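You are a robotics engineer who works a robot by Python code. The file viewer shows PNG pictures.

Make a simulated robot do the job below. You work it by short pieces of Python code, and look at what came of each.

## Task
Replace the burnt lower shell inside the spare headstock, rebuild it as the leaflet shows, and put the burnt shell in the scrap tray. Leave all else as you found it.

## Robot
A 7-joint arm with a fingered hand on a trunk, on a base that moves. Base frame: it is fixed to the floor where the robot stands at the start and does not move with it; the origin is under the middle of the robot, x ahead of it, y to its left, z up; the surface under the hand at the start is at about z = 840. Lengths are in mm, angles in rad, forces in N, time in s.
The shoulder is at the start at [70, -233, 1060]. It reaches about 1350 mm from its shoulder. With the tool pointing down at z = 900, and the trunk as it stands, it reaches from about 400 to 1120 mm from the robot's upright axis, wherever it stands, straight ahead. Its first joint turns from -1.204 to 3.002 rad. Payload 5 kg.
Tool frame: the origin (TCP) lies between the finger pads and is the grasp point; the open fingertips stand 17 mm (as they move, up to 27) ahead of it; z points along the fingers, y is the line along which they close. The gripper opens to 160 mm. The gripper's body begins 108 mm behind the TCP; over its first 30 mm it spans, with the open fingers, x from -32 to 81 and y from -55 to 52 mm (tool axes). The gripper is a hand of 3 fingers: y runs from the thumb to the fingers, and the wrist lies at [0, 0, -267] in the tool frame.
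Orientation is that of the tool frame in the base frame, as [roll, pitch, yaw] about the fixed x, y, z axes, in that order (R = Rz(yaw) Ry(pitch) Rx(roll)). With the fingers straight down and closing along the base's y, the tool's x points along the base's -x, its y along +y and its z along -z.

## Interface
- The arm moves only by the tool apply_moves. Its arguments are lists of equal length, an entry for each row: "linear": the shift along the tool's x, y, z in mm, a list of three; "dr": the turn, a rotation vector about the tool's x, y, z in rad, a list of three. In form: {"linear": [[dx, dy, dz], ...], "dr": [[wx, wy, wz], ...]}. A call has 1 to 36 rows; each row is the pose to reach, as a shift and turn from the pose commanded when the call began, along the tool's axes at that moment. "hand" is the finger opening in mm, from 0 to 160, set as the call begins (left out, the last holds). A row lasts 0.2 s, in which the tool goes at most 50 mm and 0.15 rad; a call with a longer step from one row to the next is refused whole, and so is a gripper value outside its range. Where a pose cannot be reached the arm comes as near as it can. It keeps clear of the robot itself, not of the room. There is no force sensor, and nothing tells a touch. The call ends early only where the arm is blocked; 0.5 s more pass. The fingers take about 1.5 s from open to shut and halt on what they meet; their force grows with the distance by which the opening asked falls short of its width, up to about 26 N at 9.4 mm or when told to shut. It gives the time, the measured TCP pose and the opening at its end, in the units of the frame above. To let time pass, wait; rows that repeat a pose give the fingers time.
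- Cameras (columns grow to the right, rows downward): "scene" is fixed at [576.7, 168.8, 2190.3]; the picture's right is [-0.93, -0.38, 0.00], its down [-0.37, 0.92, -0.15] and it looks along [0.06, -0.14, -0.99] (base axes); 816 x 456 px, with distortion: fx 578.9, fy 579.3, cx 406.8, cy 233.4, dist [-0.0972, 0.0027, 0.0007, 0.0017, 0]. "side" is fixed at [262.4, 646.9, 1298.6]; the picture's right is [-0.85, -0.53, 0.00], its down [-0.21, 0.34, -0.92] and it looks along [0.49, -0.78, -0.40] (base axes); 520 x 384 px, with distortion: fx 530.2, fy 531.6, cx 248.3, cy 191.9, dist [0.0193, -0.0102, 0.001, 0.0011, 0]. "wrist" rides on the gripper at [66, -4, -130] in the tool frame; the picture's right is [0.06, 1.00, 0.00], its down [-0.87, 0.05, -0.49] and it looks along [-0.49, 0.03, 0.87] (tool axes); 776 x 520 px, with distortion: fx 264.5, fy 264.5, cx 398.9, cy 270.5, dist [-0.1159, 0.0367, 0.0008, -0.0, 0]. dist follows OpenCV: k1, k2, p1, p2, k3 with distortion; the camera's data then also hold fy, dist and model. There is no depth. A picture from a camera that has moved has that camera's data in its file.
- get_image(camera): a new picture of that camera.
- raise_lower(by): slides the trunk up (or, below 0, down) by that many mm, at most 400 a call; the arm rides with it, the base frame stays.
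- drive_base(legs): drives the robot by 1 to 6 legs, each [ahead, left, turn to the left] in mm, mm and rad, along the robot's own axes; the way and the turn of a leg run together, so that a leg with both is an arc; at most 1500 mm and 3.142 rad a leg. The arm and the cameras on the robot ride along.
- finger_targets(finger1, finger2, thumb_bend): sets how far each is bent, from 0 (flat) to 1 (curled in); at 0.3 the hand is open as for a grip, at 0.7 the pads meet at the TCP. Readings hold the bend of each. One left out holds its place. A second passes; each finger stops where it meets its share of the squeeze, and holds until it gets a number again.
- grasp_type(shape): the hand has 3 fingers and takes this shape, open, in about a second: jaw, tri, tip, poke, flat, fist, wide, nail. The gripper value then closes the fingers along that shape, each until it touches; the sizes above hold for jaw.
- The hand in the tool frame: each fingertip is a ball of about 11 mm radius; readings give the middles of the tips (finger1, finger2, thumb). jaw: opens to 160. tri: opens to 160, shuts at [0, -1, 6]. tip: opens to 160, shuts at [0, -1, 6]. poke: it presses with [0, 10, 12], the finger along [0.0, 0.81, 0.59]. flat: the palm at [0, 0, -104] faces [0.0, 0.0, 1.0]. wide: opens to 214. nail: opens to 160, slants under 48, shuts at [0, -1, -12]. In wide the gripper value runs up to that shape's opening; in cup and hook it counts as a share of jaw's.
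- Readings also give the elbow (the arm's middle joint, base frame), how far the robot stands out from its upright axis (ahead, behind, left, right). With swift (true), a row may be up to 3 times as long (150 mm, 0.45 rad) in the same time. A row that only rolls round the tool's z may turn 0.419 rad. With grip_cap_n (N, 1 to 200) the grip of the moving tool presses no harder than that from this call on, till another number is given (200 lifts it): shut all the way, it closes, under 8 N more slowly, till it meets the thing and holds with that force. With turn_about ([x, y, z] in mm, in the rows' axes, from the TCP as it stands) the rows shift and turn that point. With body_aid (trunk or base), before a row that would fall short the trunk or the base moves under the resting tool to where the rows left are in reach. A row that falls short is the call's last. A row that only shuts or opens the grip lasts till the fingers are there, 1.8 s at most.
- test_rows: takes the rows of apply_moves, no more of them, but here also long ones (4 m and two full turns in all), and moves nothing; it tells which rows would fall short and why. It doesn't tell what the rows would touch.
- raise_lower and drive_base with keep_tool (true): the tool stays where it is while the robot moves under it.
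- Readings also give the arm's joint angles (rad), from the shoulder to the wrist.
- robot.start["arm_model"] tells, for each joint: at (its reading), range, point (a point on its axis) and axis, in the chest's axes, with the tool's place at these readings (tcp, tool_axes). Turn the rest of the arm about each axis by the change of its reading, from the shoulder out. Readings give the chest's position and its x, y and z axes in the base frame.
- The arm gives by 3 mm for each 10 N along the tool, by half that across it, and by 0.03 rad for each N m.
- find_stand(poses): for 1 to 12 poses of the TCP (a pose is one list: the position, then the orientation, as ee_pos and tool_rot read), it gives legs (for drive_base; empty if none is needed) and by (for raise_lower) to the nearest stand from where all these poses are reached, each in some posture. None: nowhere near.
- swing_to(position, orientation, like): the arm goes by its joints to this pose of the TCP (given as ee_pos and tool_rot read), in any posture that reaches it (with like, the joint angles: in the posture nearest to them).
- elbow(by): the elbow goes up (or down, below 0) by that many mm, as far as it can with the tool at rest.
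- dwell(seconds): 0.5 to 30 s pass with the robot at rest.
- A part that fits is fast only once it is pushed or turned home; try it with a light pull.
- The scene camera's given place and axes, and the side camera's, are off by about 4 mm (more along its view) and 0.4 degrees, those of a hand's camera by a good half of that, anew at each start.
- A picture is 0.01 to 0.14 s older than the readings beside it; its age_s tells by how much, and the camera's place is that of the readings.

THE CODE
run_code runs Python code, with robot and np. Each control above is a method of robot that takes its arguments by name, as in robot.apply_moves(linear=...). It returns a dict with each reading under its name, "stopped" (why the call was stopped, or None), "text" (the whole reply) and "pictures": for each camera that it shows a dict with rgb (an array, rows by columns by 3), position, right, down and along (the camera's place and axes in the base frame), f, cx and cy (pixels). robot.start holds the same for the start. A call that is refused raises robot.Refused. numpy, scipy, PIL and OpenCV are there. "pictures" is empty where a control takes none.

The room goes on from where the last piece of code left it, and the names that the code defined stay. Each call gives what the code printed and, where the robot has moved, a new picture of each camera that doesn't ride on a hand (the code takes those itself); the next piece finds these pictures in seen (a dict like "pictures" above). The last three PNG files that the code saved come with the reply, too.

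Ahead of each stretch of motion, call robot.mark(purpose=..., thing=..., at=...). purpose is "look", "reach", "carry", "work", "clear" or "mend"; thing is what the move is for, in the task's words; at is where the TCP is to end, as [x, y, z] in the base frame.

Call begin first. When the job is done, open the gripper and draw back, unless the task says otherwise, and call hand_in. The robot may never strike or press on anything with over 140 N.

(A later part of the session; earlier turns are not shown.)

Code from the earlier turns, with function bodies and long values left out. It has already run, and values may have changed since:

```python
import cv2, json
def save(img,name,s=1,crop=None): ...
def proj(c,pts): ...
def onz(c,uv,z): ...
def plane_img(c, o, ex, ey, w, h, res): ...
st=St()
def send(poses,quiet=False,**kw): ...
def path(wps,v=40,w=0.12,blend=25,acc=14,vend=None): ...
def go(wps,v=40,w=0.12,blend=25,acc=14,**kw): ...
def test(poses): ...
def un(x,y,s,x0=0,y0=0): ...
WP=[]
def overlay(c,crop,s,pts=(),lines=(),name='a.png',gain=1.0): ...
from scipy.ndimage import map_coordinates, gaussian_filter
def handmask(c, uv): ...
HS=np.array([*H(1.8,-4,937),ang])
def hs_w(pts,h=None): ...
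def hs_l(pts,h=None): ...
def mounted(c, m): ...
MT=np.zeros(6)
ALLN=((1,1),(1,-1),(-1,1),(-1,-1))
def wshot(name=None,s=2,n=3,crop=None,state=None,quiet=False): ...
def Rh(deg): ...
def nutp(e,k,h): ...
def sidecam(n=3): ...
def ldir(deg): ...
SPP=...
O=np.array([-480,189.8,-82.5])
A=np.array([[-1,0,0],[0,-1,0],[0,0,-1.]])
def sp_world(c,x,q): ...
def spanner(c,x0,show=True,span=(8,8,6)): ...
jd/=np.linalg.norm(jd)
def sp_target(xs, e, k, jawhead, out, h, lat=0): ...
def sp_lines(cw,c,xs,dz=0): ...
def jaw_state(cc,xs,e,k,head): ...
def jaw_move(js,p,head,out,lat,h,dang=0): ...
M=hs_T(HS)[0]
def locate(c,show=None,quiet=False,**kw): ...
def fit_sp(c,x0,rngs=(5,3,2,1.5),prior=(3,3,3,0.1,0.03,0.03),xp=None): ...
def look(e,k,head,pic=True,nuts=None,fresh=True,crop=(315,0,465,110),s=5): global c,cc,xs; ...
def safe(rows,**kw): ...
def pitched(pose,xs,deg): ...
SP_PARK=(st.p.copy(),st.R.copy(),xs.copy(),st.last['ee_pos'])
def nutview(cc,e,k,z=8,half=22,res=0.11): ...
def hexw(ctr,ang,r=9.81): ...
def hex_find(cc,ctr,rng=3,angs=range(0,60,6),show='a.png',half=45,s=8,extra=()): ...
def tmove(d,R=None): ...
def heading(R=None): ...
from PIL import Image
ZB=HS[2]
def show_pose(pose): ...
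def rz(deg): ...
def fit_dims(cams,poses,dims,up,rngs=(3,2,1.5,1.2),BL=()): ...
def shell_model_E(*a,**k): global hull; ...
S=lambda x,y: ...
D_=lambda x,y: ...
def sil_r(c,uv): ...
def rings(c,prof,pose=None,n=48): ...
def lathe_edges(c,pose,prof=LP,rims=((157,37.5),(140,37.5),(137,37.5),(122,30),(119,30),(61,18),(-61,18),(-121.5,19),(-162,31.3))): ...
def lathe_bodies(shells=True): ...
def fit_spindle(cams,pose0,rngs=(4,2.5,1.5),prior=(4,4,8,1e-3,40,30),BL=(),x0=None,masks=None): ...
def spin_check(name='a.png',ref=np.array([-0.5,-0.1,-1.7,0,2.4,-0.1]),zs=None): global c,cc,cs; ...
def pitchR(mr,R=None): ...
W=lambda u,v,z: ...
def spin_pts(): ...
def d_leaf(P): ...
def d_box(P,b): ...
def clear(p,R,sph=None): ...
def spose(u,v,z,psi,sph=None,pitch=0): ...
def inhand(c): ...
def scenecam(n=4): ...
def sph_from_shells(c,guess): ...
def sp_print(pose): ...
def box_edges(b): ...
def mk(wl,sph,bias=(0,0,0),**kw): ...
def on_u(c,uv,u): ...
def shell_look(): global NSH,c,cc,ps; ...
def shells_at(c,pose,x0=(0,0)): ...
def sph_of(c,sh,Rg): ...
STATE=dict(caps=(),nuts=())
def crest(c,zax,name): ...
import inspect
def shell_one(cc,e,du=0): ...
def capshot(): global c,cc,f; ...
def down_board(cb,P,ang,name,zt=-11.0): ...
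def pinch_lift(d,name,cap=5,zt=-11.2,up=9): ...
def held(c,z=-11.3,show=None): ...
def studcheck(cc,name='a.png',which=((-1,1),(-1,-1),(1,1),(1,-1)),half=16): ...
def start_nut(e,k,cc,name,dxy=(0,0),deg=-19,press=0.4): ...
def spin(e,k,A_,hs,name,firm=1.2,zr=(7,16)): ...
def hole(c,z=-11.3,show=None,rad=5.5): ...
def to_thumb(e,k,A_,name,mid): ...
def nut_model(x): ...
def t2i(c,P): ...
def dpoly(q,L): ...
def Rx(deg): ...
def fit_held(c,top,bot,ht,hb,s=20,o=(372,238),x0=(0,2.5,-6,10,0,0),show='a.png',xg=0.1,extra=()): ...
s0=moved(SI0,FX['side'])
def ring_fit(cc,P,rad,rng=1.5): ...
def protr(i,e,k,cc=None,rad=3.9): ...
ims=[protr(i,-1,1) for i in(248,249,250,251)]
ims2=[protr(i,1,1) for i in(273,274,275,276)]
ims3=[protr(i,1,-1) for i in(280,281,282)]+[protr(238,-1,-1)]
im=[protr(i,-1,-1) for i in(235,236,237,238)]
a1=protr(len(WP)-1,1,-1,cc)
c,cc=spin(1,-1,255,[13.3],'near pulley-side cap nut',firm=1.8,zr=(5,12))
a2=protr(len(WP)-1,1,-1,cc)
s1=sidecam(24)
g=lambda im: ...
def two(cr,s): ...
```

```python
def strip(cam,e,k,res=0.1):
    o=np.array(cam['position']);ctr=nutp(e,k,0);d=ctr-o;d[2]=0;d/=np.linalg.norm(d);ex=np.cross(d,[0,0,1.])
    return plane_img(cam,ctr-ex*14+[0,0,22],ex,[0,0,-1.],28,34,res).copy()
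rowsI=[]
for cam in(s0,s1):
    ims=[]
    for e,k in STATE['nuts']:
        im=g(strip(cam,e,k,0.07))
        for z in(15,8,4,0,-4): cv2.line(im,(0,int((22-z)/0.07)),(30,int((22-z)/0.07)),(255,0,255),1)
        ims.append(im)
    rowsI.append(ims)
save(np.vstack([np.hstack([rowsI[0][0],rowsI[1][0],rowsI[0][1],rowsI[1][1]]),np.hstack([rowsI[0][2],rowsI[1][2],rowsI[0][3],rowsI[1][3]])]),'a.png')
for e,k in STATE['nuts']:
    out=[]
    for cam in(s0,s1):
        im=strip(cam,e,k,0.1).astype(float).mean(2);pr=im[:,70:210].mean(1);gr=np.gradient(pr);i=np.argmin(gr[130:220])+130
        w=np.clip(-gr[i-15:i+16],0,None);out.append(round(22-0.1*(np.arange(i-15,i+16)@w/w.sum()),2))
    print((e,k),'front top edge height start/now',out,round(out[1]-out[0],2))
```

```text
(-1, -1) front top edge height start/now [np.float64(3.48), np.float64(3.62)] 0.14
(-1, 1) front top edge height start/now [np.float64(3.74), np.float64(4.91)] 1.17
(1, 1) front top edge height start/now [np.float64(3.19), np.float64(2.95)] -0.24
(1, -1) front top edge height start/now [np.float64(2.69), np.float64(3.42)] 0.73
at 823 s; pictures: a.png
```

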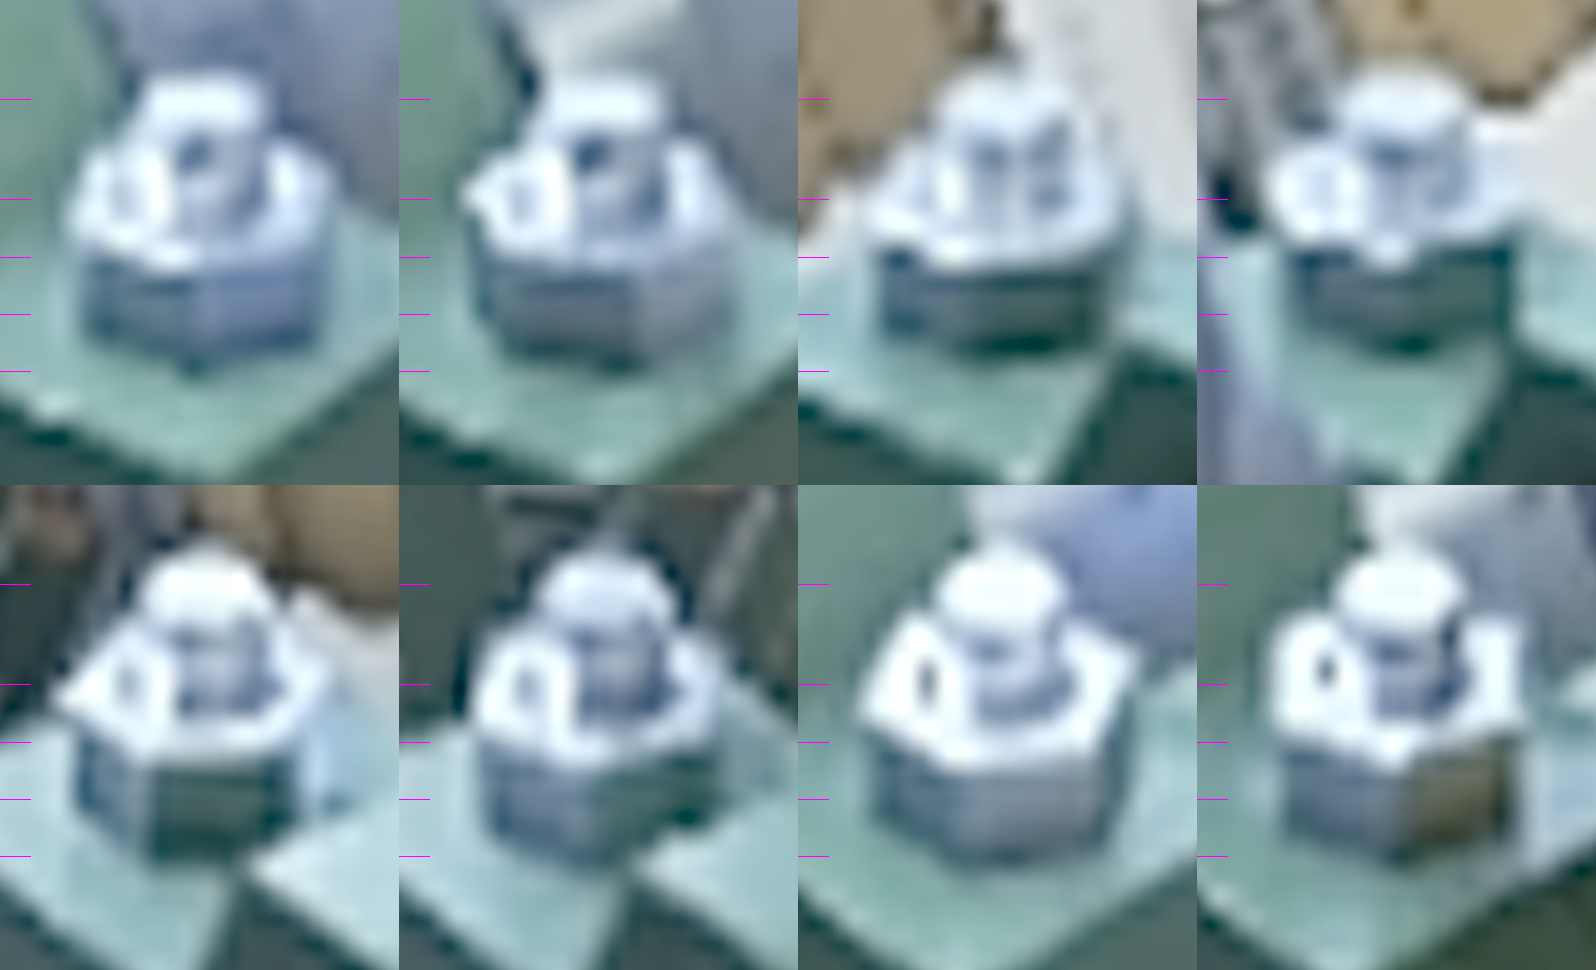

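```python
for i in range(0,20): print(i,np.round(hs_l(WP[i]['tcp'])) if 'tcp' in WP[i] else None,round(heading(WP[i]['R'])) if 'R' in WP[i] else None,end=' | ')
print()
ims=[]
for i in range(0,16):
    try:
        c_=mounted(WP[i],MT);c_['state']=dict(caps=(1,-1),nuts=ALLN)
        l=hs_l(c_['tcp'])
        if l[2]>130 or abs(l[0])>200: continue
        cc_=locate(c_,quiet=True)
        for e,k in ALLN:
            x,y=proj(cc_,[nutp(e,k,8)])[0];dist=np.linalg.norm(nutp(e,k,8)-cc_['position'])
            if 40<x<736 and 30<y<400 and dist<215 and handmask(cc_,np.array([[x,y]]))[0]:
                ims.append(protr(i,e,k,cc_))
    except Exception as ex: print(i,ex)
ims=ims[:12]+[np.zeros_like(ims[0])]*(12-len(ims[:12]))
save(np.vstack([np.hstack(ims[j:j+4]) for j in(0,4,8)]),'a.png')
```

```text
0 [-48. 213. 148.] 12 | 1 [189. 151. 147.] 12 | 2 [ 92. -18. 118.] -1 | 3 [ 87. -55.  59.] 22 | 4 [ 87. -55.  59.] 22 | 5 [ 85. -52.  18.] 23 | 6 [ 83. -53.  19.] 23 | 7 [ 82. -53.  18.] 22 | 8 [ 84. -54.  18.] 23 | 9 [ 82. -52.  21.] 22 | 10 [ 77. -47.  21.] 42 | 11 [ 83. -54.  65.] 23 | 12 [168. -32.  17.] -30 | 13 [137. -16.  18.] -30 | 14 [-381.  190.  -26.] 90 | 15 [-383.  188.  -73.] 89 | 16 [-383.  187.  -72.] 89 | 17 [-382.  187.  -70.] 89 | 18 [-383.  188.  -14.] 89 | 19 [-335.  337.  -43.] 72 | 
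3 (1, -1) angle 0.2 protrusion 5.70 cross 0.03 tan 0.44 59 5.2
4 (1, -1) angle 0.0 protrusion 5.92 cross 0.21 tan 0.44 60 5.2
5 (1, -1) angle 58.1 protrusion 6.36 cross 0.03 tan 0.55 60 5.7
5 (-1, -1) angle 59.1 protrusion 6.75 cross -0.41 tan 1.14 44 5.9
6 (1, -1) angle 55.5 protrusion 6.06 cross -0.01 tan 0.55 45 6.1
6 (-1, -1) angle 59.3 protrusion 6.78 cross -0.34 tan 1.12 44 6.0
7 (1, -1) angle 2.8 protrusion 5.59 cross 0.18 tan 0.56 42 6.1
7 (-1, -1) angle 59.9 protrusion 6.77 cross -0.36 tan 1.12 44 6.0
8 (1, -1) angle 55.3 protrusion 6.09 cross -0.24 tan 0.56 45 5.9
8 (-1, -1) angle 59.2 protrusion 6.79 cross -0.36 tan 1.12 45 6.0
9 (-1, -1) angle 59.2 protrusion 6.78 cross -0.29 tan 1.10 45 6.2
10 (1, 1) angle 59.9 protrusion 6.48 cross 0.21 tan 1.14 46 6.7
11 (1, -1) angle 1.2 protrusion 5.24 cross 0.13 tan 0.42 59 5.2
13 (1, 1) angle 1.6 protrusion 6.43 cross -0.02 tan 1.13 48 7.7
13 (1, -1) angle 0.9 protrusion 7.70 cross -0.09 tan 0.66 44 5.5
at 823 s; pictures: a.png
```

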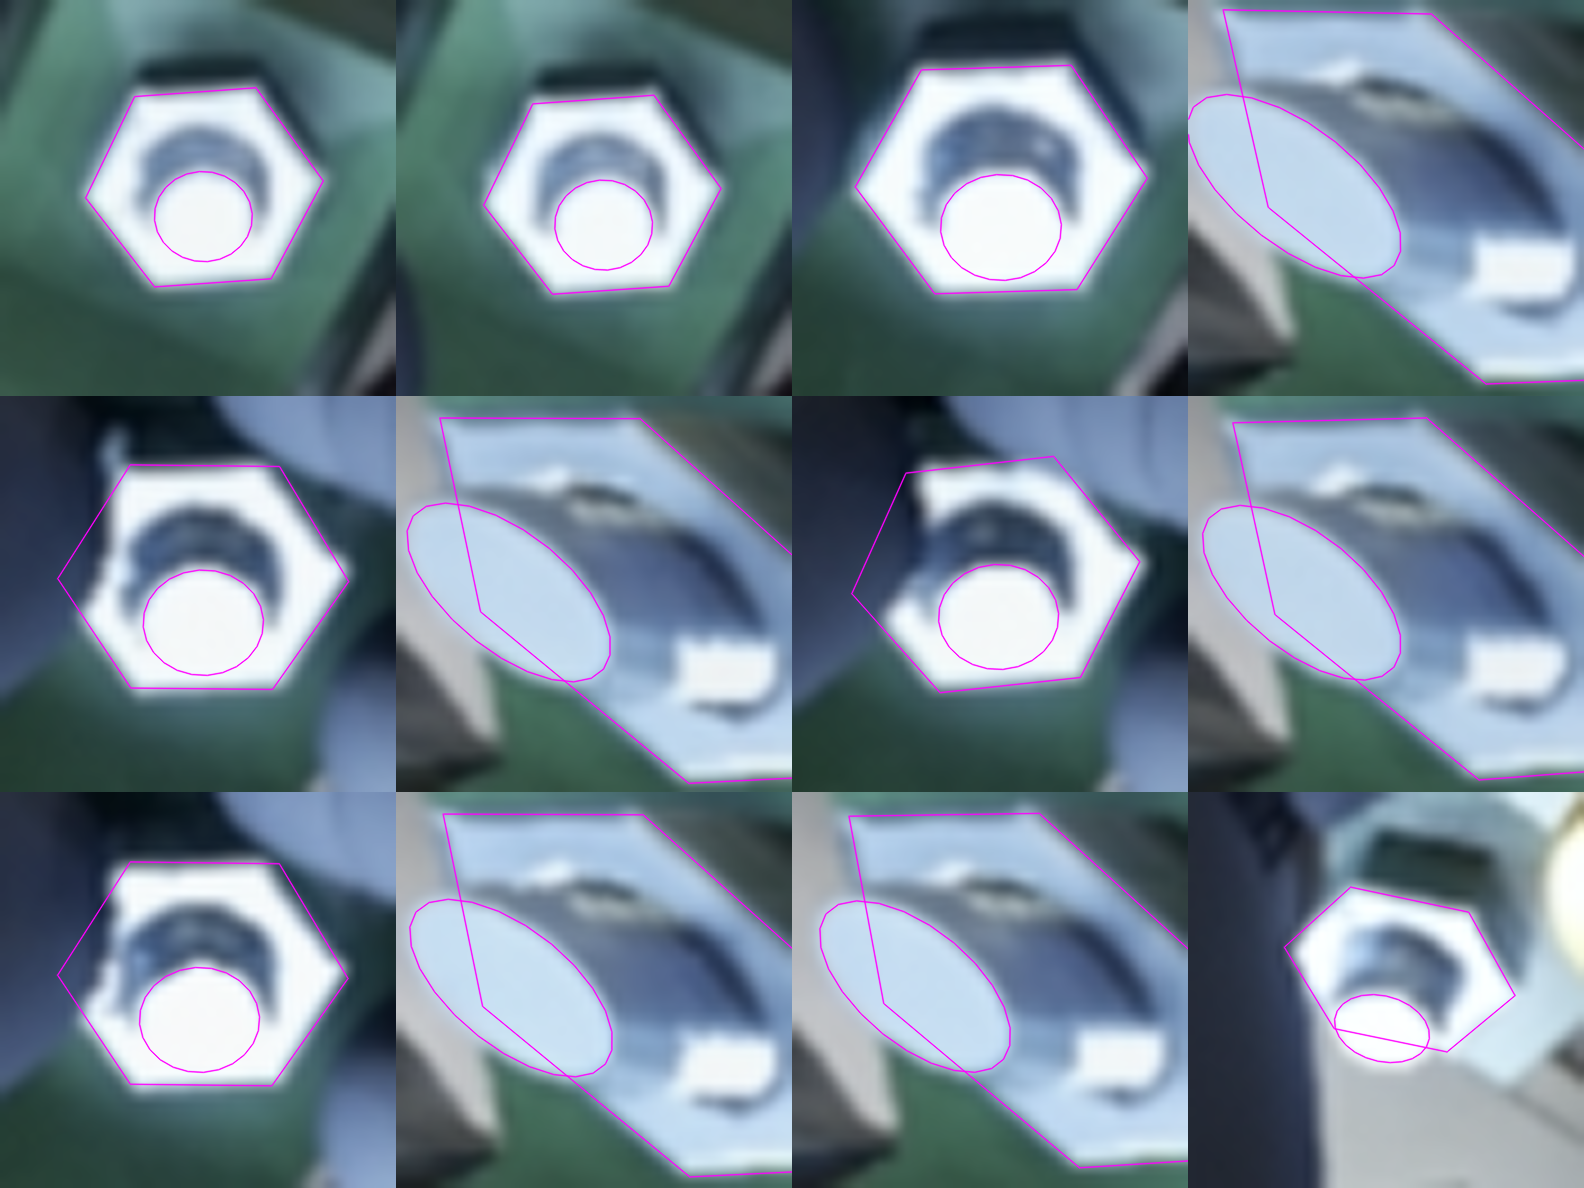

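```python
ims=[]
for i,lst in((243,[(-1,-1)]),(246,[(-1,-1)]),(251,[(-1,-1)]),(257,[(-1,-1),(-1,1)]),(266,[(-1,1)]),(269,[(-1,1)]),(277,[(1,1)]),(284,[(1,1),(-1,1),(-1,-1)])):
    cc_=locate(mounted(WP[i],MT),quiet=True)
    for e,k in lst:
        try: ims.append(protr(i,e,k,cc_))
        except Exception as ex: print(i,e,k,ex)
ims=[im for im in ims if im.shape==(396,396,3)]
ims=ims[:12]+[np.zeros_like(ims[0])]*(12-len(ims[:12]))
save(np.vstack([np.hstack(ims[j:j+4]) for j in(0,4,8)]),'a.png')
```

```text
243 (-1, -1) angle 4.1 protrusion 7.25 cross 0.07 tan 1.16 37 4.0
246 (-1, -1) angle 6.4 protrusion 8.79 cross 0.07 tan 0.50 44 4.1
251 (-1, -1) angle 9.0 protrusion 8.07 cross 0.19 tan 0.49 43 4.4
257 (-1, -1) angle 7.0 protrusion 6.99 cross -0.16 tan 1.03 40 6.2
257 (-1, 1) angle 57.6 protrusion 6.13 cross -0.44 tan 1.48 50 8.5
266 (-1, 1) angle 0.4 protrusion 6.25 cross -0.33 tan 1.24 42 6.3
269 (-1, 1) angle 4.1 protrusion 6.10 cross -0.28 tan 1.47 43 6.6
277 (1, 1) angle 12.9 protrusion 6.65 cross -0.38 tan 0.36 41 5.4
284 (1, 1) angle 17.0 protrusion 6.75 cross -0.32 tan 0.37 44 5.6
284 (-1, 1) angle 9.8 protrusion 6.19 cross 0.38 tan 1.57 36 3.8
284 (-1, -1) angle 17.0 protrusion 7.91 cross -0.27 tan 1.60 34 6.7
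at 823 s; pictures: a.png
```

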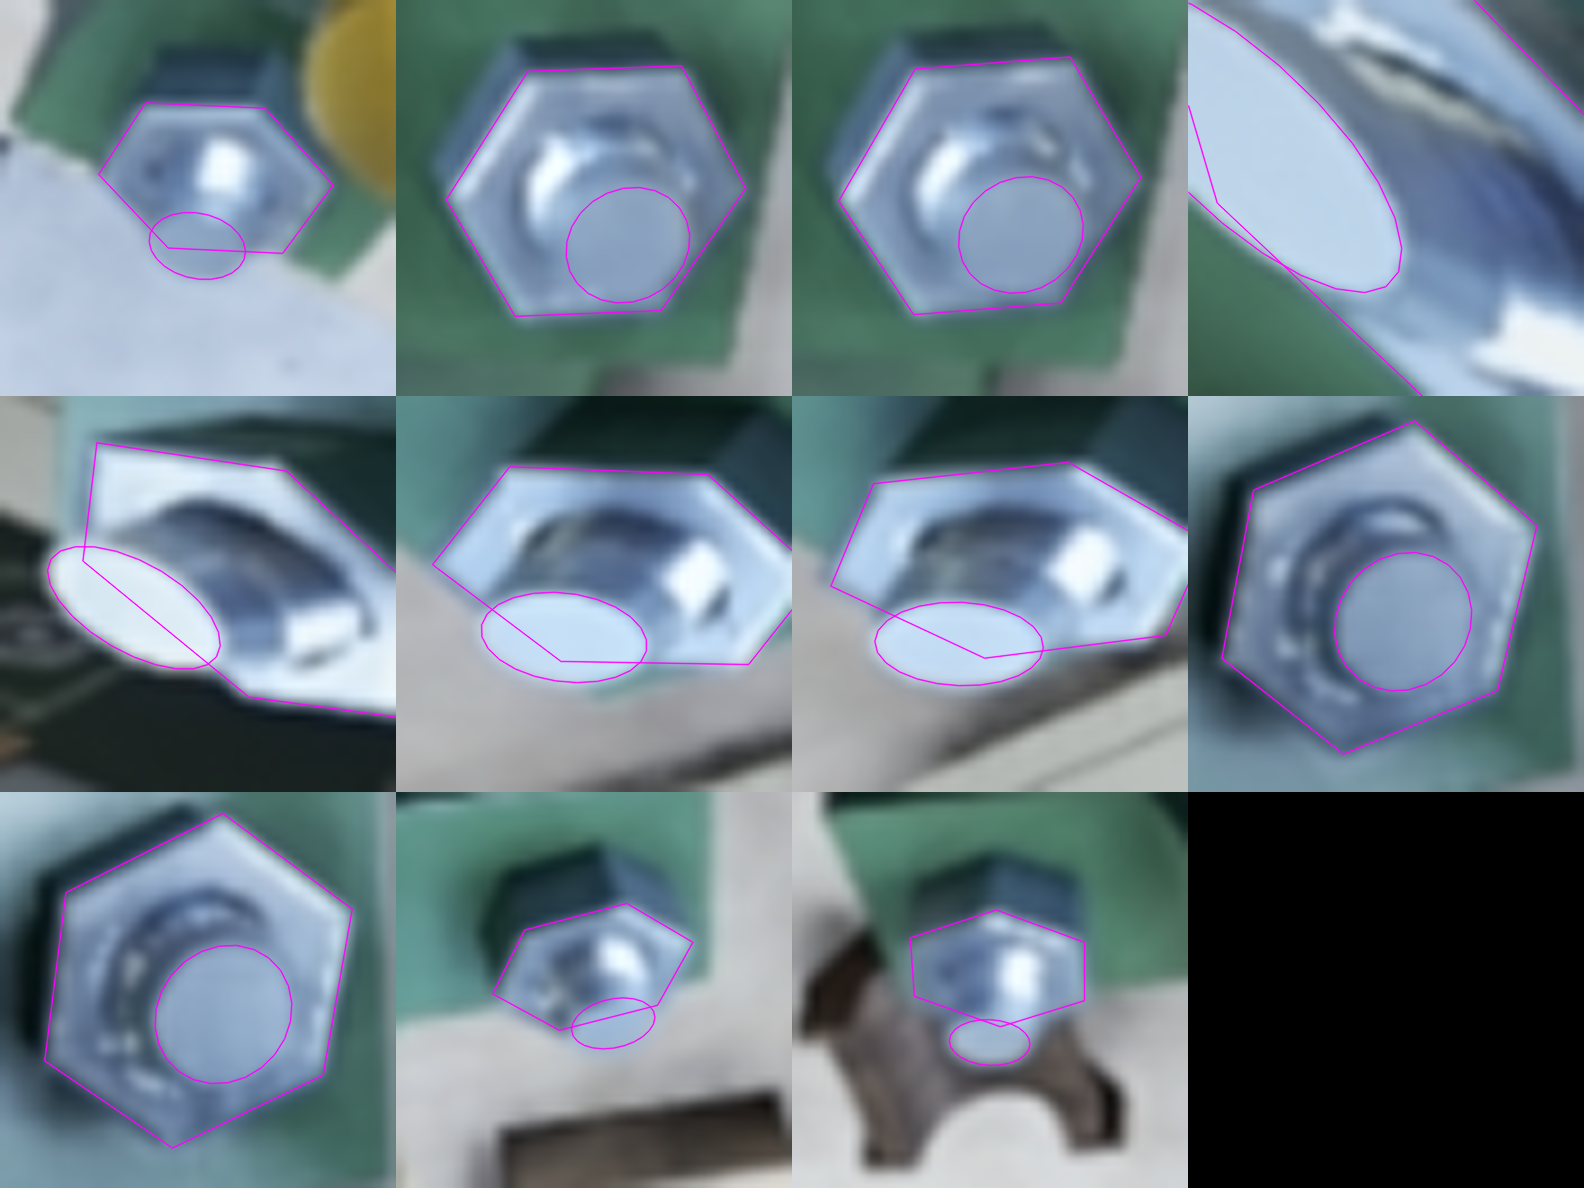

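```python
robot.mark(purpose='clear',thing='near pulley-side cap nut',at=list(map(float,st.p+[0,0,38])))
safe(path([(st.p+[0,0,40]+M@np.array([-10,0,0]),Rh(250),25)],v=25,acc=14),quiet=True)
R=SP_PARK[1];p=SP_PARK[0]+[0,0,30]
rows=path([(hs_w([-40,20,68]),Rh(210),35),(hs_w([-230,70,64]),Rh(140),38),(hs_w([-360,150,30]),Rh(100),38),(p+[0,0,26],R,30),(p,R,16)],v=38,w=0.14,blend=18,acc=11)
print(len(rows),heading(R))
robot.mark(purpose='reach',thing='spanner',at=list(map(float,SP_PARK[0])))
r=safe(rows,hand=31)
c=wshot(n=5)
x0=SP_PARK[2]+[0,0,30,0,0,0]
xs=spanner(c,x0,span=(4,4,3));print(hs_l(sp_world(c,xs,O)),hs_l(sp_world(c,xs,SPP['ring'])))
```

```text
25 89.60562411231241
t 830.1 pos [ 706.3 -326.9  881.5] H [-380.65  186.53  881.5 ] err [ 3.01  1.06 -2.15] rot err [-4.6  2.7  1.2] open 31.2 stop None
   tips [[15.1, 25.6, -11.4], [-15.2, 26.3, -11.7], [-0.1, -28.6, -13.0]] q [1.841, 1.084, -2.206, 1.644, -1.19, 0.112, -0.813]
pic 285 tcp local [-381.11  189.36  -52.53] off cmd [ 3.18  3.5  -1.13] rot [-3.5 -0.   2.3]
spanner in hand [99.92 -5.26 30.84] [ 2.58  1.25 -1.07] md 0.27 n 323 shaft at x=0 [ 0.08 -1.65 33.35]
[-481.03  193.24  -83.58] [-296.92  189.69  -83.16]
at 830 s; pictures: scene, side, sp.png
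```

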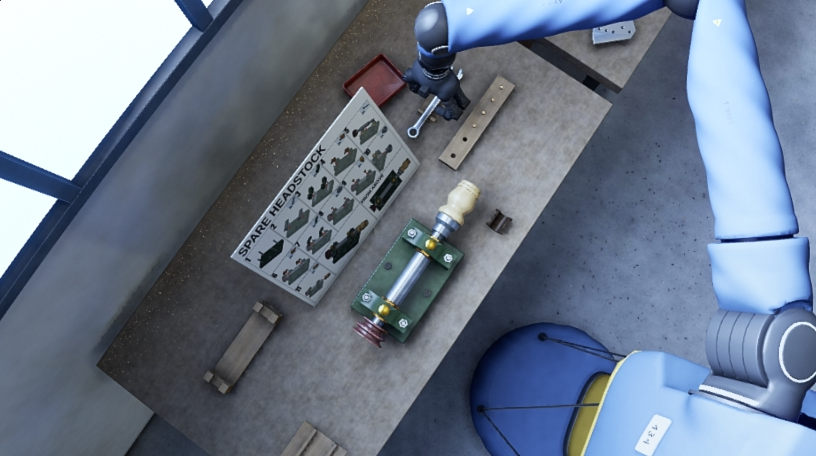

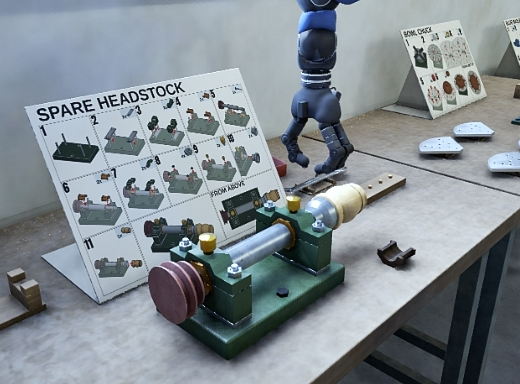

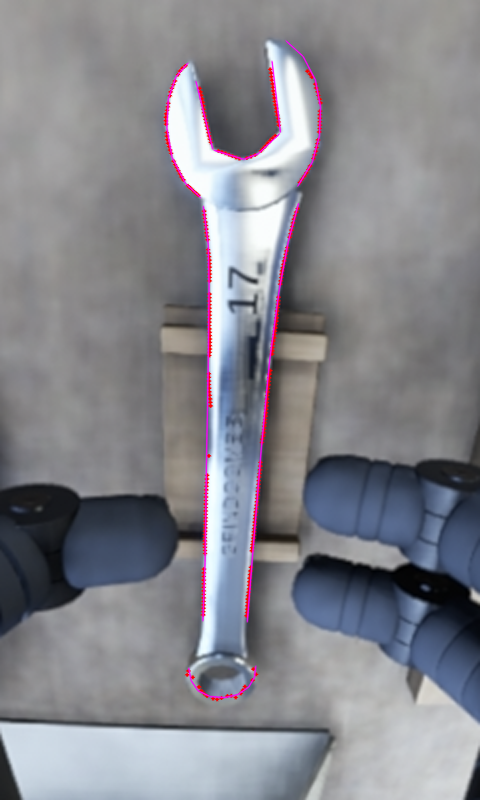

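```python
p1=st.p+c['R']@np.array([1.4,-0.3,31.0])
r=safe(path([(p1,st.R,12)],v=12,acc=6))
c=wshot(n=5);xs=spanner(c,xs-[1.4,-0.3,31,0,0.02,0],span=(3,3,2));print(hs_l(sp_world(c,xs,O)))
```

```text
t 831.4 pos [ 703.9 -327.4  851.7] H [-381.67  184.29  851.7 ] err [ 1.51  1.77 -0.96] rot err [-0.9 -3.3  2.2] open 31.2 stop None
   tips [[15.1, 25.6, -11.4], [-15.2, 26.3, -11.7], [-0.1, -28.6, -13.0]] q [1.761, 1.094, -2.154, 1.628, -1.173, 0.08, -0.829]
pic 286 tcp local [-384.27  187.2   -82.95] off cmd [ 1.4   1.95 -0.57] rot [ 0.2 -3.4  2.8]
spanner in hand [98.28 -6.56 -0.17] [ 2.2 -2.3 -1.1] md 0.38 n 377 shaft at x=0 [ 0.12 -2.82 -3.81]
[-482.57  193.35  -83.46]
at 831 s; pictures: scene, side, sp.png
```

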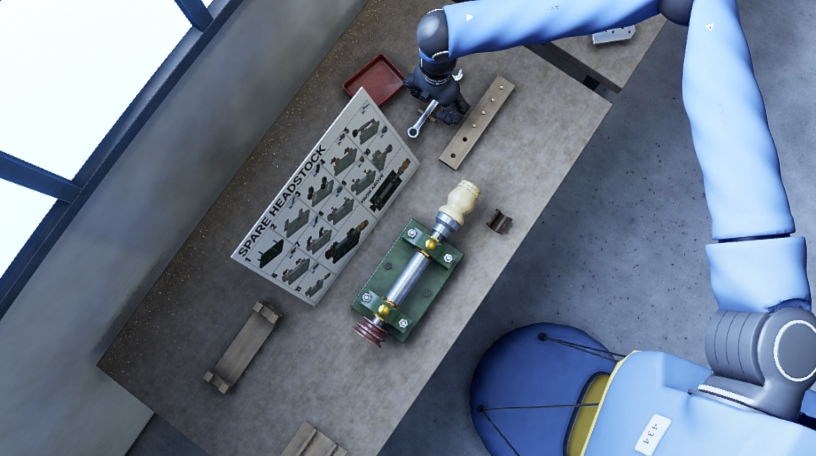

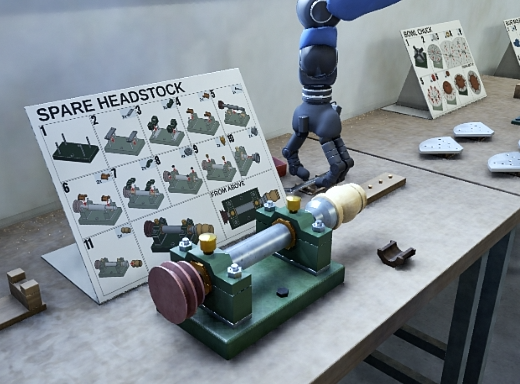

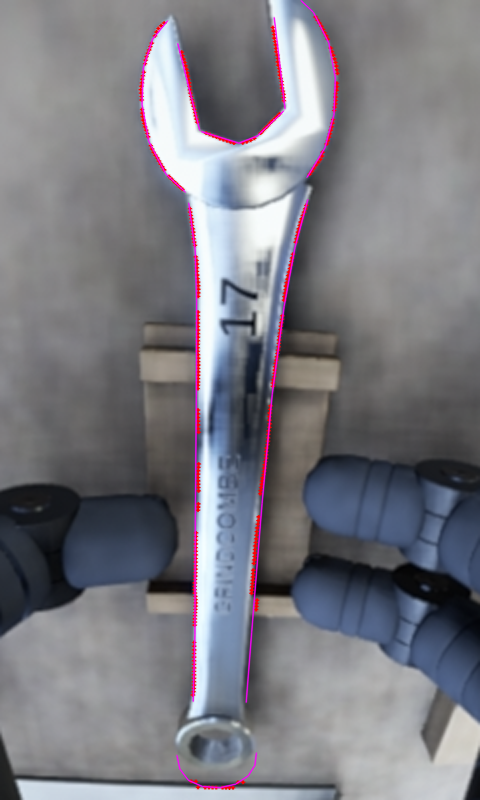

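```python
p1,R1=tmove([0,-1.2,0.3])
send([(p1,R1)]*2,hand=0,grip_cap_n=6)
send([(st.p,st.R)]*3,hand=0,grip_cap_n=15,quiet=True)
send([(st.p,st.R)]*3,hand=0,grip_cap_n=200)
def sp_fit(c,x0):
    c['sm']=[gaussian_filter(c['rgb'][...,k_].astype(float),0.5) for k_ in range(3)]
    best=None
    for dx in([0,0,0,0,0,0],[0,2,0,0,0,.02],[0,-2,0,0,0,-.02],[-2,0,0,0,0,0],[2,0,0,0,0,0]):
        x_,uv,ln,md=fit_sp(c,x0+dx,rngs=(3,2,1.5),prior=(2,2,1.0,0.03,0.008,0.02),xp=x0)
        if best is None or md/len(uv)<best[0]: best=(md/len(uv),x_,md,uv,ln)
    x_=best[1];print('spanner in hand',x_[:3],np.degrees(x_[3:]),round(best[2],2),len(best[3]))
    overlay(c,(280,0,520,400),2,pts=[best[3]],lines=best[4],name='sp.png');return x_
c=wshot(n=4);xs=sp_fit(c,np.array([98.3,-5,-0.2,0.04,0,-0.02]))
robot.mark(purpose='carry',thing='spanner',at=(st.p+[0,0,9]).tolist())
send([(st.p+[0,0,z],st.R) for z in(3,6,10)])
c=wshot(n=4);xs=sp_fit(c,xs)
s_=sidecam(4);save(s_['rgb'],'b.png',9,(270,145,370,215))
```

```text
t 832.2 pos [ 705.5 -327.8  851.8] H [-381.71  185.94  851.8 ] err [ 1.95  1.63 -0.52] rot err [ 0.1 -3.5  2.2] open 15.8 stop None
   tips [[14.8, 16.0, -11.6], [-15.4, 16.8, -11.7], [-0.4, -19.5, -13.3]] q [1.761, 1.094, -2.152, 1.625, -1.171, 0.08, -0.833]
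t 834.4 pos [ 704.8 -329.8  852.7] H [-383.81  185.7   852.7 ] err [ 1.25 -0.37  0.38] rot err [ 0.1 -3.5  1.2] open 7.8 stop None
   tips [[14.5, 13.8, -11.0], [-14.8, 13.3, -11.0], [0.7, -18.8, -12.9]] q [1.763, 1.094, -2.152, 1.625, -1.173, 0.08, -0.833]
pic 287 tcp local [-383.97  189.53  -81.05] off cmd [1.7  3.09 1.67] rot [ 1.7 -4.2  2.1]
spanner in hand [97.96 -4.88  0.64] [ 2.13  0.07 -0.72] 0.34 338
t 835.5 pos [ 705.  -329.7  860.9] H [-383.67  185.87  860.9 ] err [ 1.45 -0.27 -1.42] rot err [ 2.5 -2.   0.2] open 6.0 stop None
   tips [[16.0, 13.7, -10.9], [-14.4, 13.0, -10.7], [0.0, -18.6, -12.0]] q [1.773, 1.098, -2.147, 1.63, -1.189, 0.084, -0.833]
pic 288 tcp local [-384.37  188.2   -73.46] off cmd [ 1.31  1.76 -0.73] rot [ 1.8 -3.   1. ]
spanner in hand [97.93 -5.55  1.76] [ 2.01 -0.32 -0.87] 0.35 347
at 835 s; pictures: scene, side, sp.png, b.png
```

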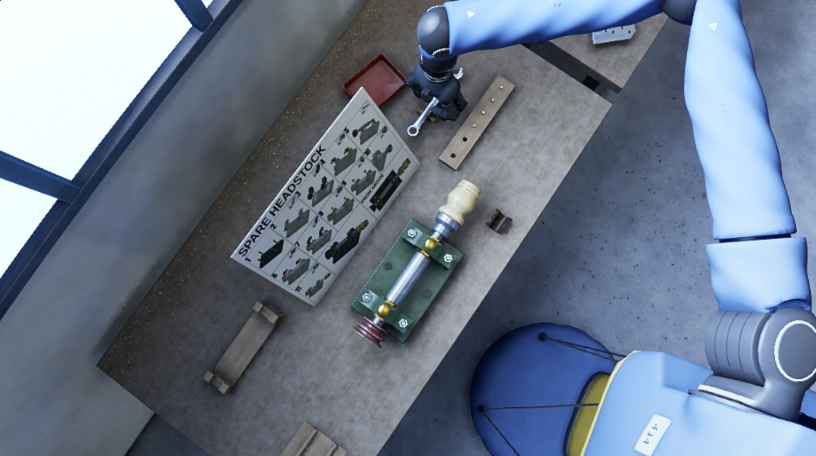

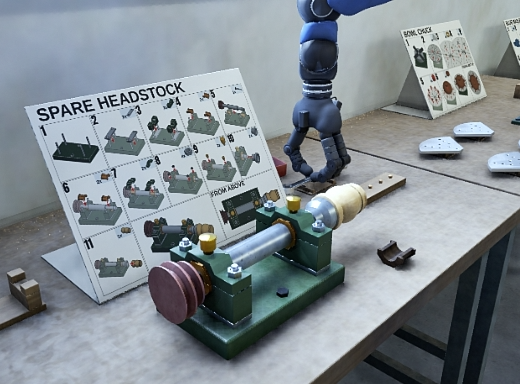

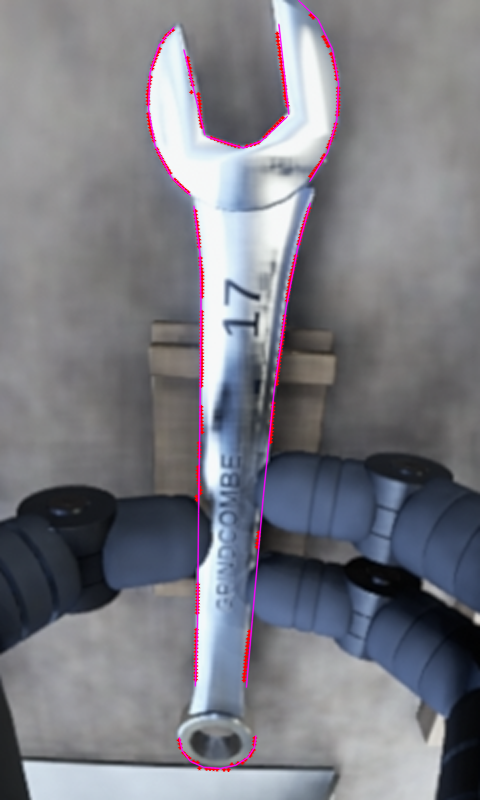

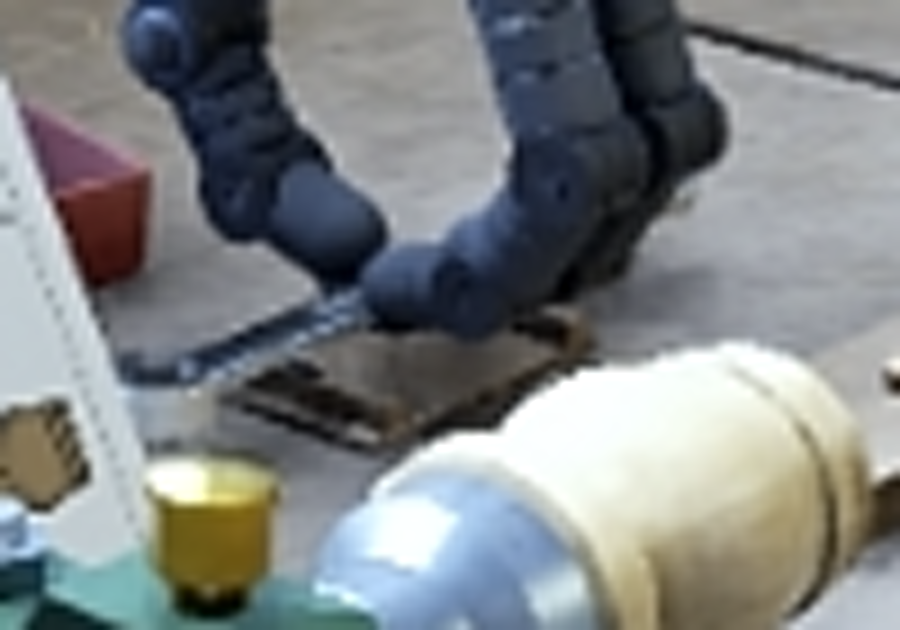

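```python
xs=np.array([97.95,-5.5,1.5,0.035,0.0,-0.015])
pre=[(st.p+[0,0,90],st.R),(hs_w([-330,120,60]),Rh(100)),(hs_w([-150,-40,80]),Rh(130))]
for nm,e,k,j0,j1,o in[('Cn',-1,-1,287,250,22),('Cn',-1,-1,287,250,16),('Cn',-1,-1,227,195,22),('Pn',1,-1,283,240,22),('Pn',1,-1,223,190,22)]:
    ps=[sp_target(xs,e,k,j0,o,40),sp_target(xs,e,k,j0,o,5),sp_target(xs,e,k,j0,0,5)]+[sp_target(xs,e,k,j,0,5) for j in np.linspace(j0,j1,4)[1:]]+[sp_target(xs,e,k,j1,17,5)]
    print(nm,j0,j1,o,test(pre+ps).split('\n')[0],hs_l(ps[1][0]),hs_l(ps[-1][0]),round(heading(ps[1][1])))
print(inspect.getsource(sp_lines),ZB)
```

```text
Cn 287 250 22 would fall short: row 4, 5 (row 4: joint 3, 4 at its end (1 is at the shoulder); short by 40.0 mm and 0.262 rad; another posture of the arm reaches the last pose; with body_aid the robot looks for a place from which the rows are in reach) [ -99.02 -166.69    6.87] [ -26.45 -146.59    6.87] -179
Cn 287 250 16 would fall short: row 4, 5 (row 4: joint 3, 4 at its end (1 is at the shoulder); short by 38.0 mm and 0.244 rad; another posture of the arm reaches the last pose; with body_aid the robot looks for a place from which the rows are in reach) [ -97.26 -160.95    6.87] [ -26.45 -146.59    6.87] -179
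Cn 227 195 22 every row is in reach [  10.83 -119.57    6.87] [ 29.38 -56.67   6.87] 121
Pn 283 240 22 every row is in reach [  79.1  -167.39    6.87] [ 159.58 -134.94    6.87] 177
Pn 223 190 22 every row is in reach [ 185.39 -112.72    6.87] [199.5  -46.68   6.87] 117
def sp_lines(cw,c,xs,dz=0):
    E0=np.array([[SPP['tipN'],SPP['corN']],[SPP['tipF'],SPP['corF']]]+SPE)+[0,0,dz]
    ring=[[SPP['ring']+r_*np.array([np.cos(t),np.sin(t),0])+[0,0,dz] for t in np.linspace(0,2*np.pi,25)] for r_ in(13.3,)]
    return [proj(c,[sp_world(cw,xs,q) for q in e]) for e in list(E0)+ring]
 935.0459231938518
at 835 s; pictures: scene, side
```

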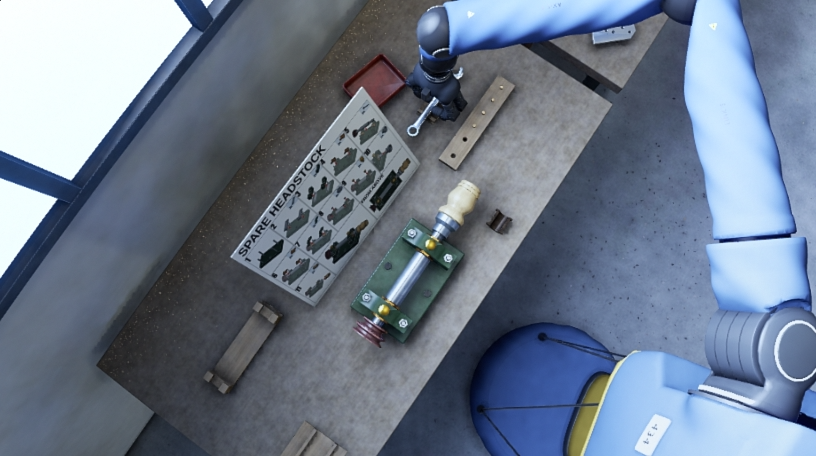

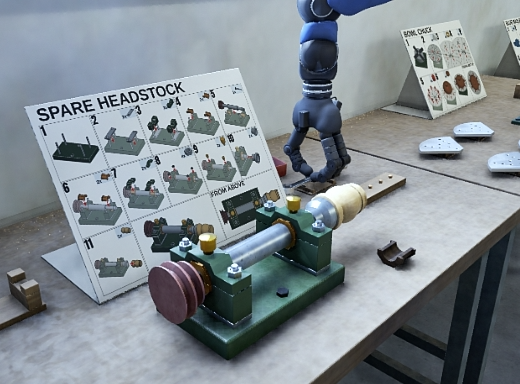

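```python
ZB=1.6;print(jd,A)
tg=pitched(sp_target(xs,-1,-1,228,23,17),xs,6)
up=pitched(sp_target(xs,-1,-1,228,30,62),xs,6)
robot.mark(purpose='carry',thing='spanner to the near chuck-side cap nut',at=tg[0].tolist())
rows=path([(st.p+[0,0,45],st.R,20),(hs_w([-360,170,50]),Rh(92)),(hs_w([-150,-30,88]),Rh(106)),(up[0],up[1],30),(tg[0],tg[1],15)],v=38,acc=7,blend=25)
print(len(rows))
safe(rows)
js,p=look(-1,-1,228,nuts=(),crop=(280,0,500,120))
print('ee z',st.last['ee_pos'][2]-HS[2])
s_=sidecam(8);overlay(s_,(270,205,370,275),10,lines=sp_lines(cc,s_,xs,ZB),name='b.png')
```

```text
[-0.97  0.26  0.  ] [[-1.  0.  0.]
 [ 0. -1.  0.]
 [ 0.  0. -1.]]
25
t 840.7 pos [489.7 121.5 963. ] H [   9.62 -122.76  963.  ] err [ 2.11 -1.28 -1.13] rot err [ 2.5  0.5 -1. ] open 5.7 stop None
   tips [[16.0, 13.7, -10.9], [-14.9, 12.5, -12.2], [0.0, -18.6, -12.0]] q [1.841, 0.674, -1.993, 2.382, -1.157, 0.024, -0.262]
spanner in hand [97.87 -5.75  1.71] [ 1.72 -0.31 -0.96] 0.32 318
  fit: tcp shift [-0.7  -0.41  2.01] rot [-2.09 -6.49 -0.04] n 272 md 0.3
jaw: out, lateral, height, angle [21.19  0.99 19.8   0.1 ]
ee z 27.954076806148237
at 841 s; pictures: scene, side, a.png, b.png
```

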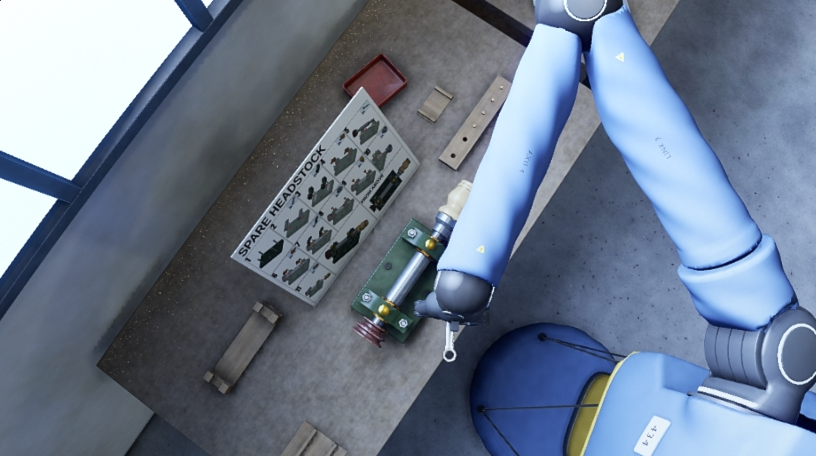

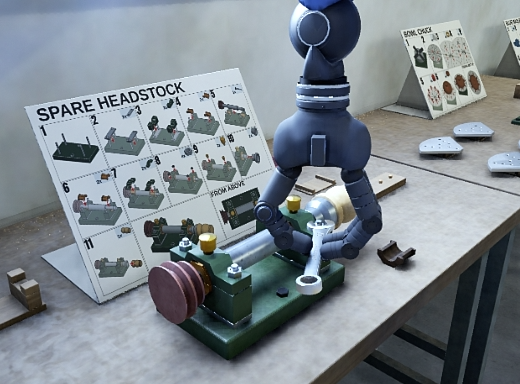

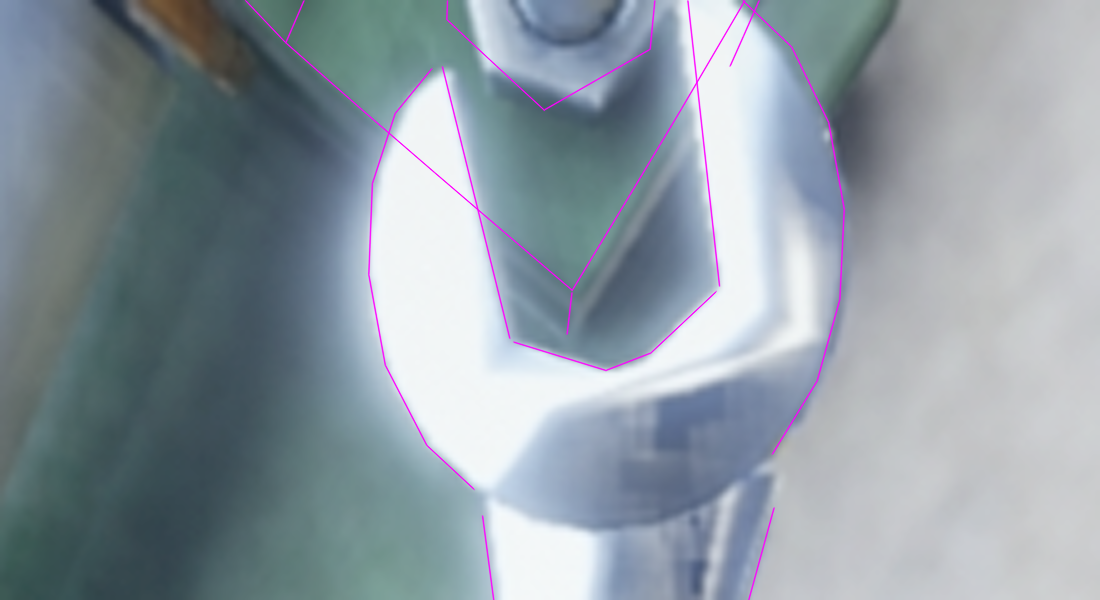

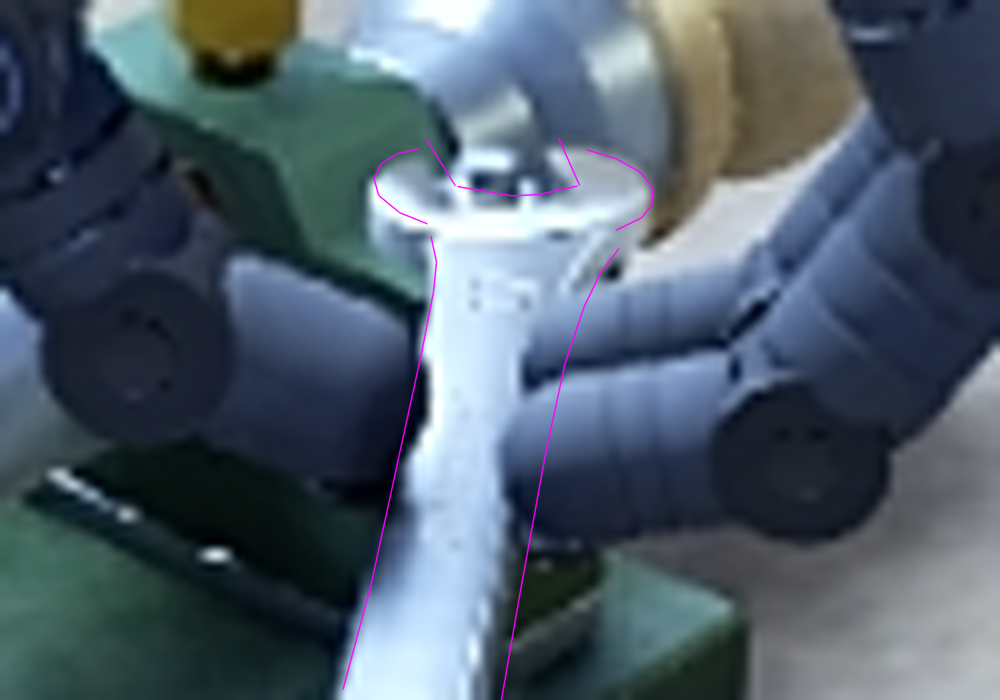

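```python
def nut_angle(cc,e,k,pts,s=5,o=(280,0),z=8):
    "heading of picked top vertices about the nut's axis"
    out=[]
    for a,b in pts:
        P=onz(cc,un(a,b,s,*o),HS[2]+z);d=hs_l(P)-hs_l(nutp(e,k,z));out.append((round(np.degrees(np.arctan2(-d[1],d[0]))%360,1),round(np.hypot(d[0],d[1]),1),np.round(hs_l(P)[:2],1)))
    return out
print(nut_angle(cc,-1,-1,[(600,96),(487,66),(662,15)]))
save(np.hstack([nutview(cc,-1,-1,8,half=18,res=0.06)]),'a.png')
```

```text
[(np.float64(59.0), np.float64(9.6), array([-79.9, -56.3])), (np.float64(356.5), np.float64(9.0), array([-75.9, -47.5])), (np.float64(103.5), np.float64(9.6), array([-87.1, -57.4]))]
at 841 s; pictures: a.png
```

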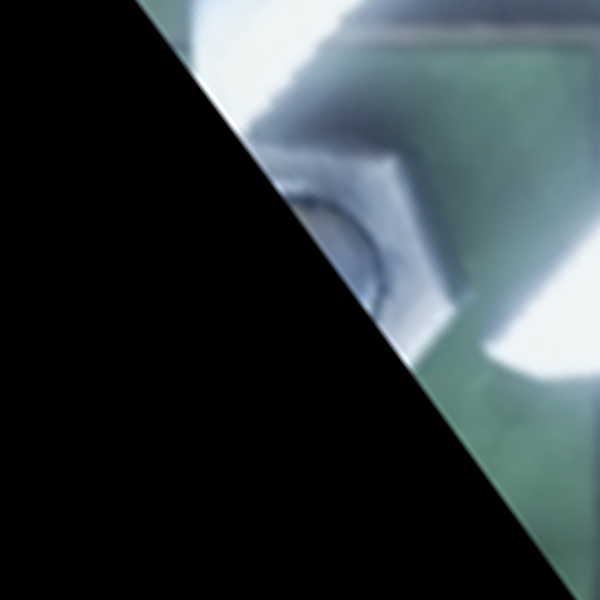

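```python
H=234
js,p=jaw_state(cc,xs,-1,-1,H);js[2]=19.5;print(js)
robot.mark(purpose='work',thing='spanner on the near chuck-side cap nut',at=pitched(sp_target(xs,-1,-1,H,0,5.8),xs,6)[0].tolist())
t1=jaw_move(js,p,H,20.5,-0.5,5.9)
go([(t1[0]+[0,0,6],t1[1]),t1],v=7,acc=4,blend=3)
js,p=look(-1,-1,H,nuts=(),crop=(280,0,500,120))
print('ee z',st.last['ee_pos'][2]-HS[2])
save(nutview(cc,-1,-1,8,half=30,res=0.08),'c.png')
s_=sidecam(8);overlay(s_,(280,205,360,265),12,lines=sp_lines(cc,s_,xs,ZB)[:2],name='b.png')
```

```text
[20.97  3.2  19.5  -5.9 ]
t 842.3 pos [478.1 113.2 950. ] H [  -1.01 -132.27  950.  ] err [ 2.04 -2.18 -0.53] rot err [-1.6 -0.1  0.1] open 5.7 stop None
   tips [[16.0, 13.7, -10.9], [-14.9, 13.5, -11.3], [0.0, -18.6, -12.0]] q [1.829, 0.675, -2.019, 2.396, -1.15, -0.003, -0.365]
spanner in hand [98.09 -5.88  1.6 ] [ 1.69  0.04 -1.09] 0.33 341
  fit: tcp shift [-1.18  1.67  0.82] rot [-3.76 -7.57  1.08] n 295 md 0.27
jaw: out, lateral, height, angle [19.   -0.51  5.59  0.33]
ee z 14.954076806148237
at 842 s; pictures: scene, side, a.png, c.png, b.png
```

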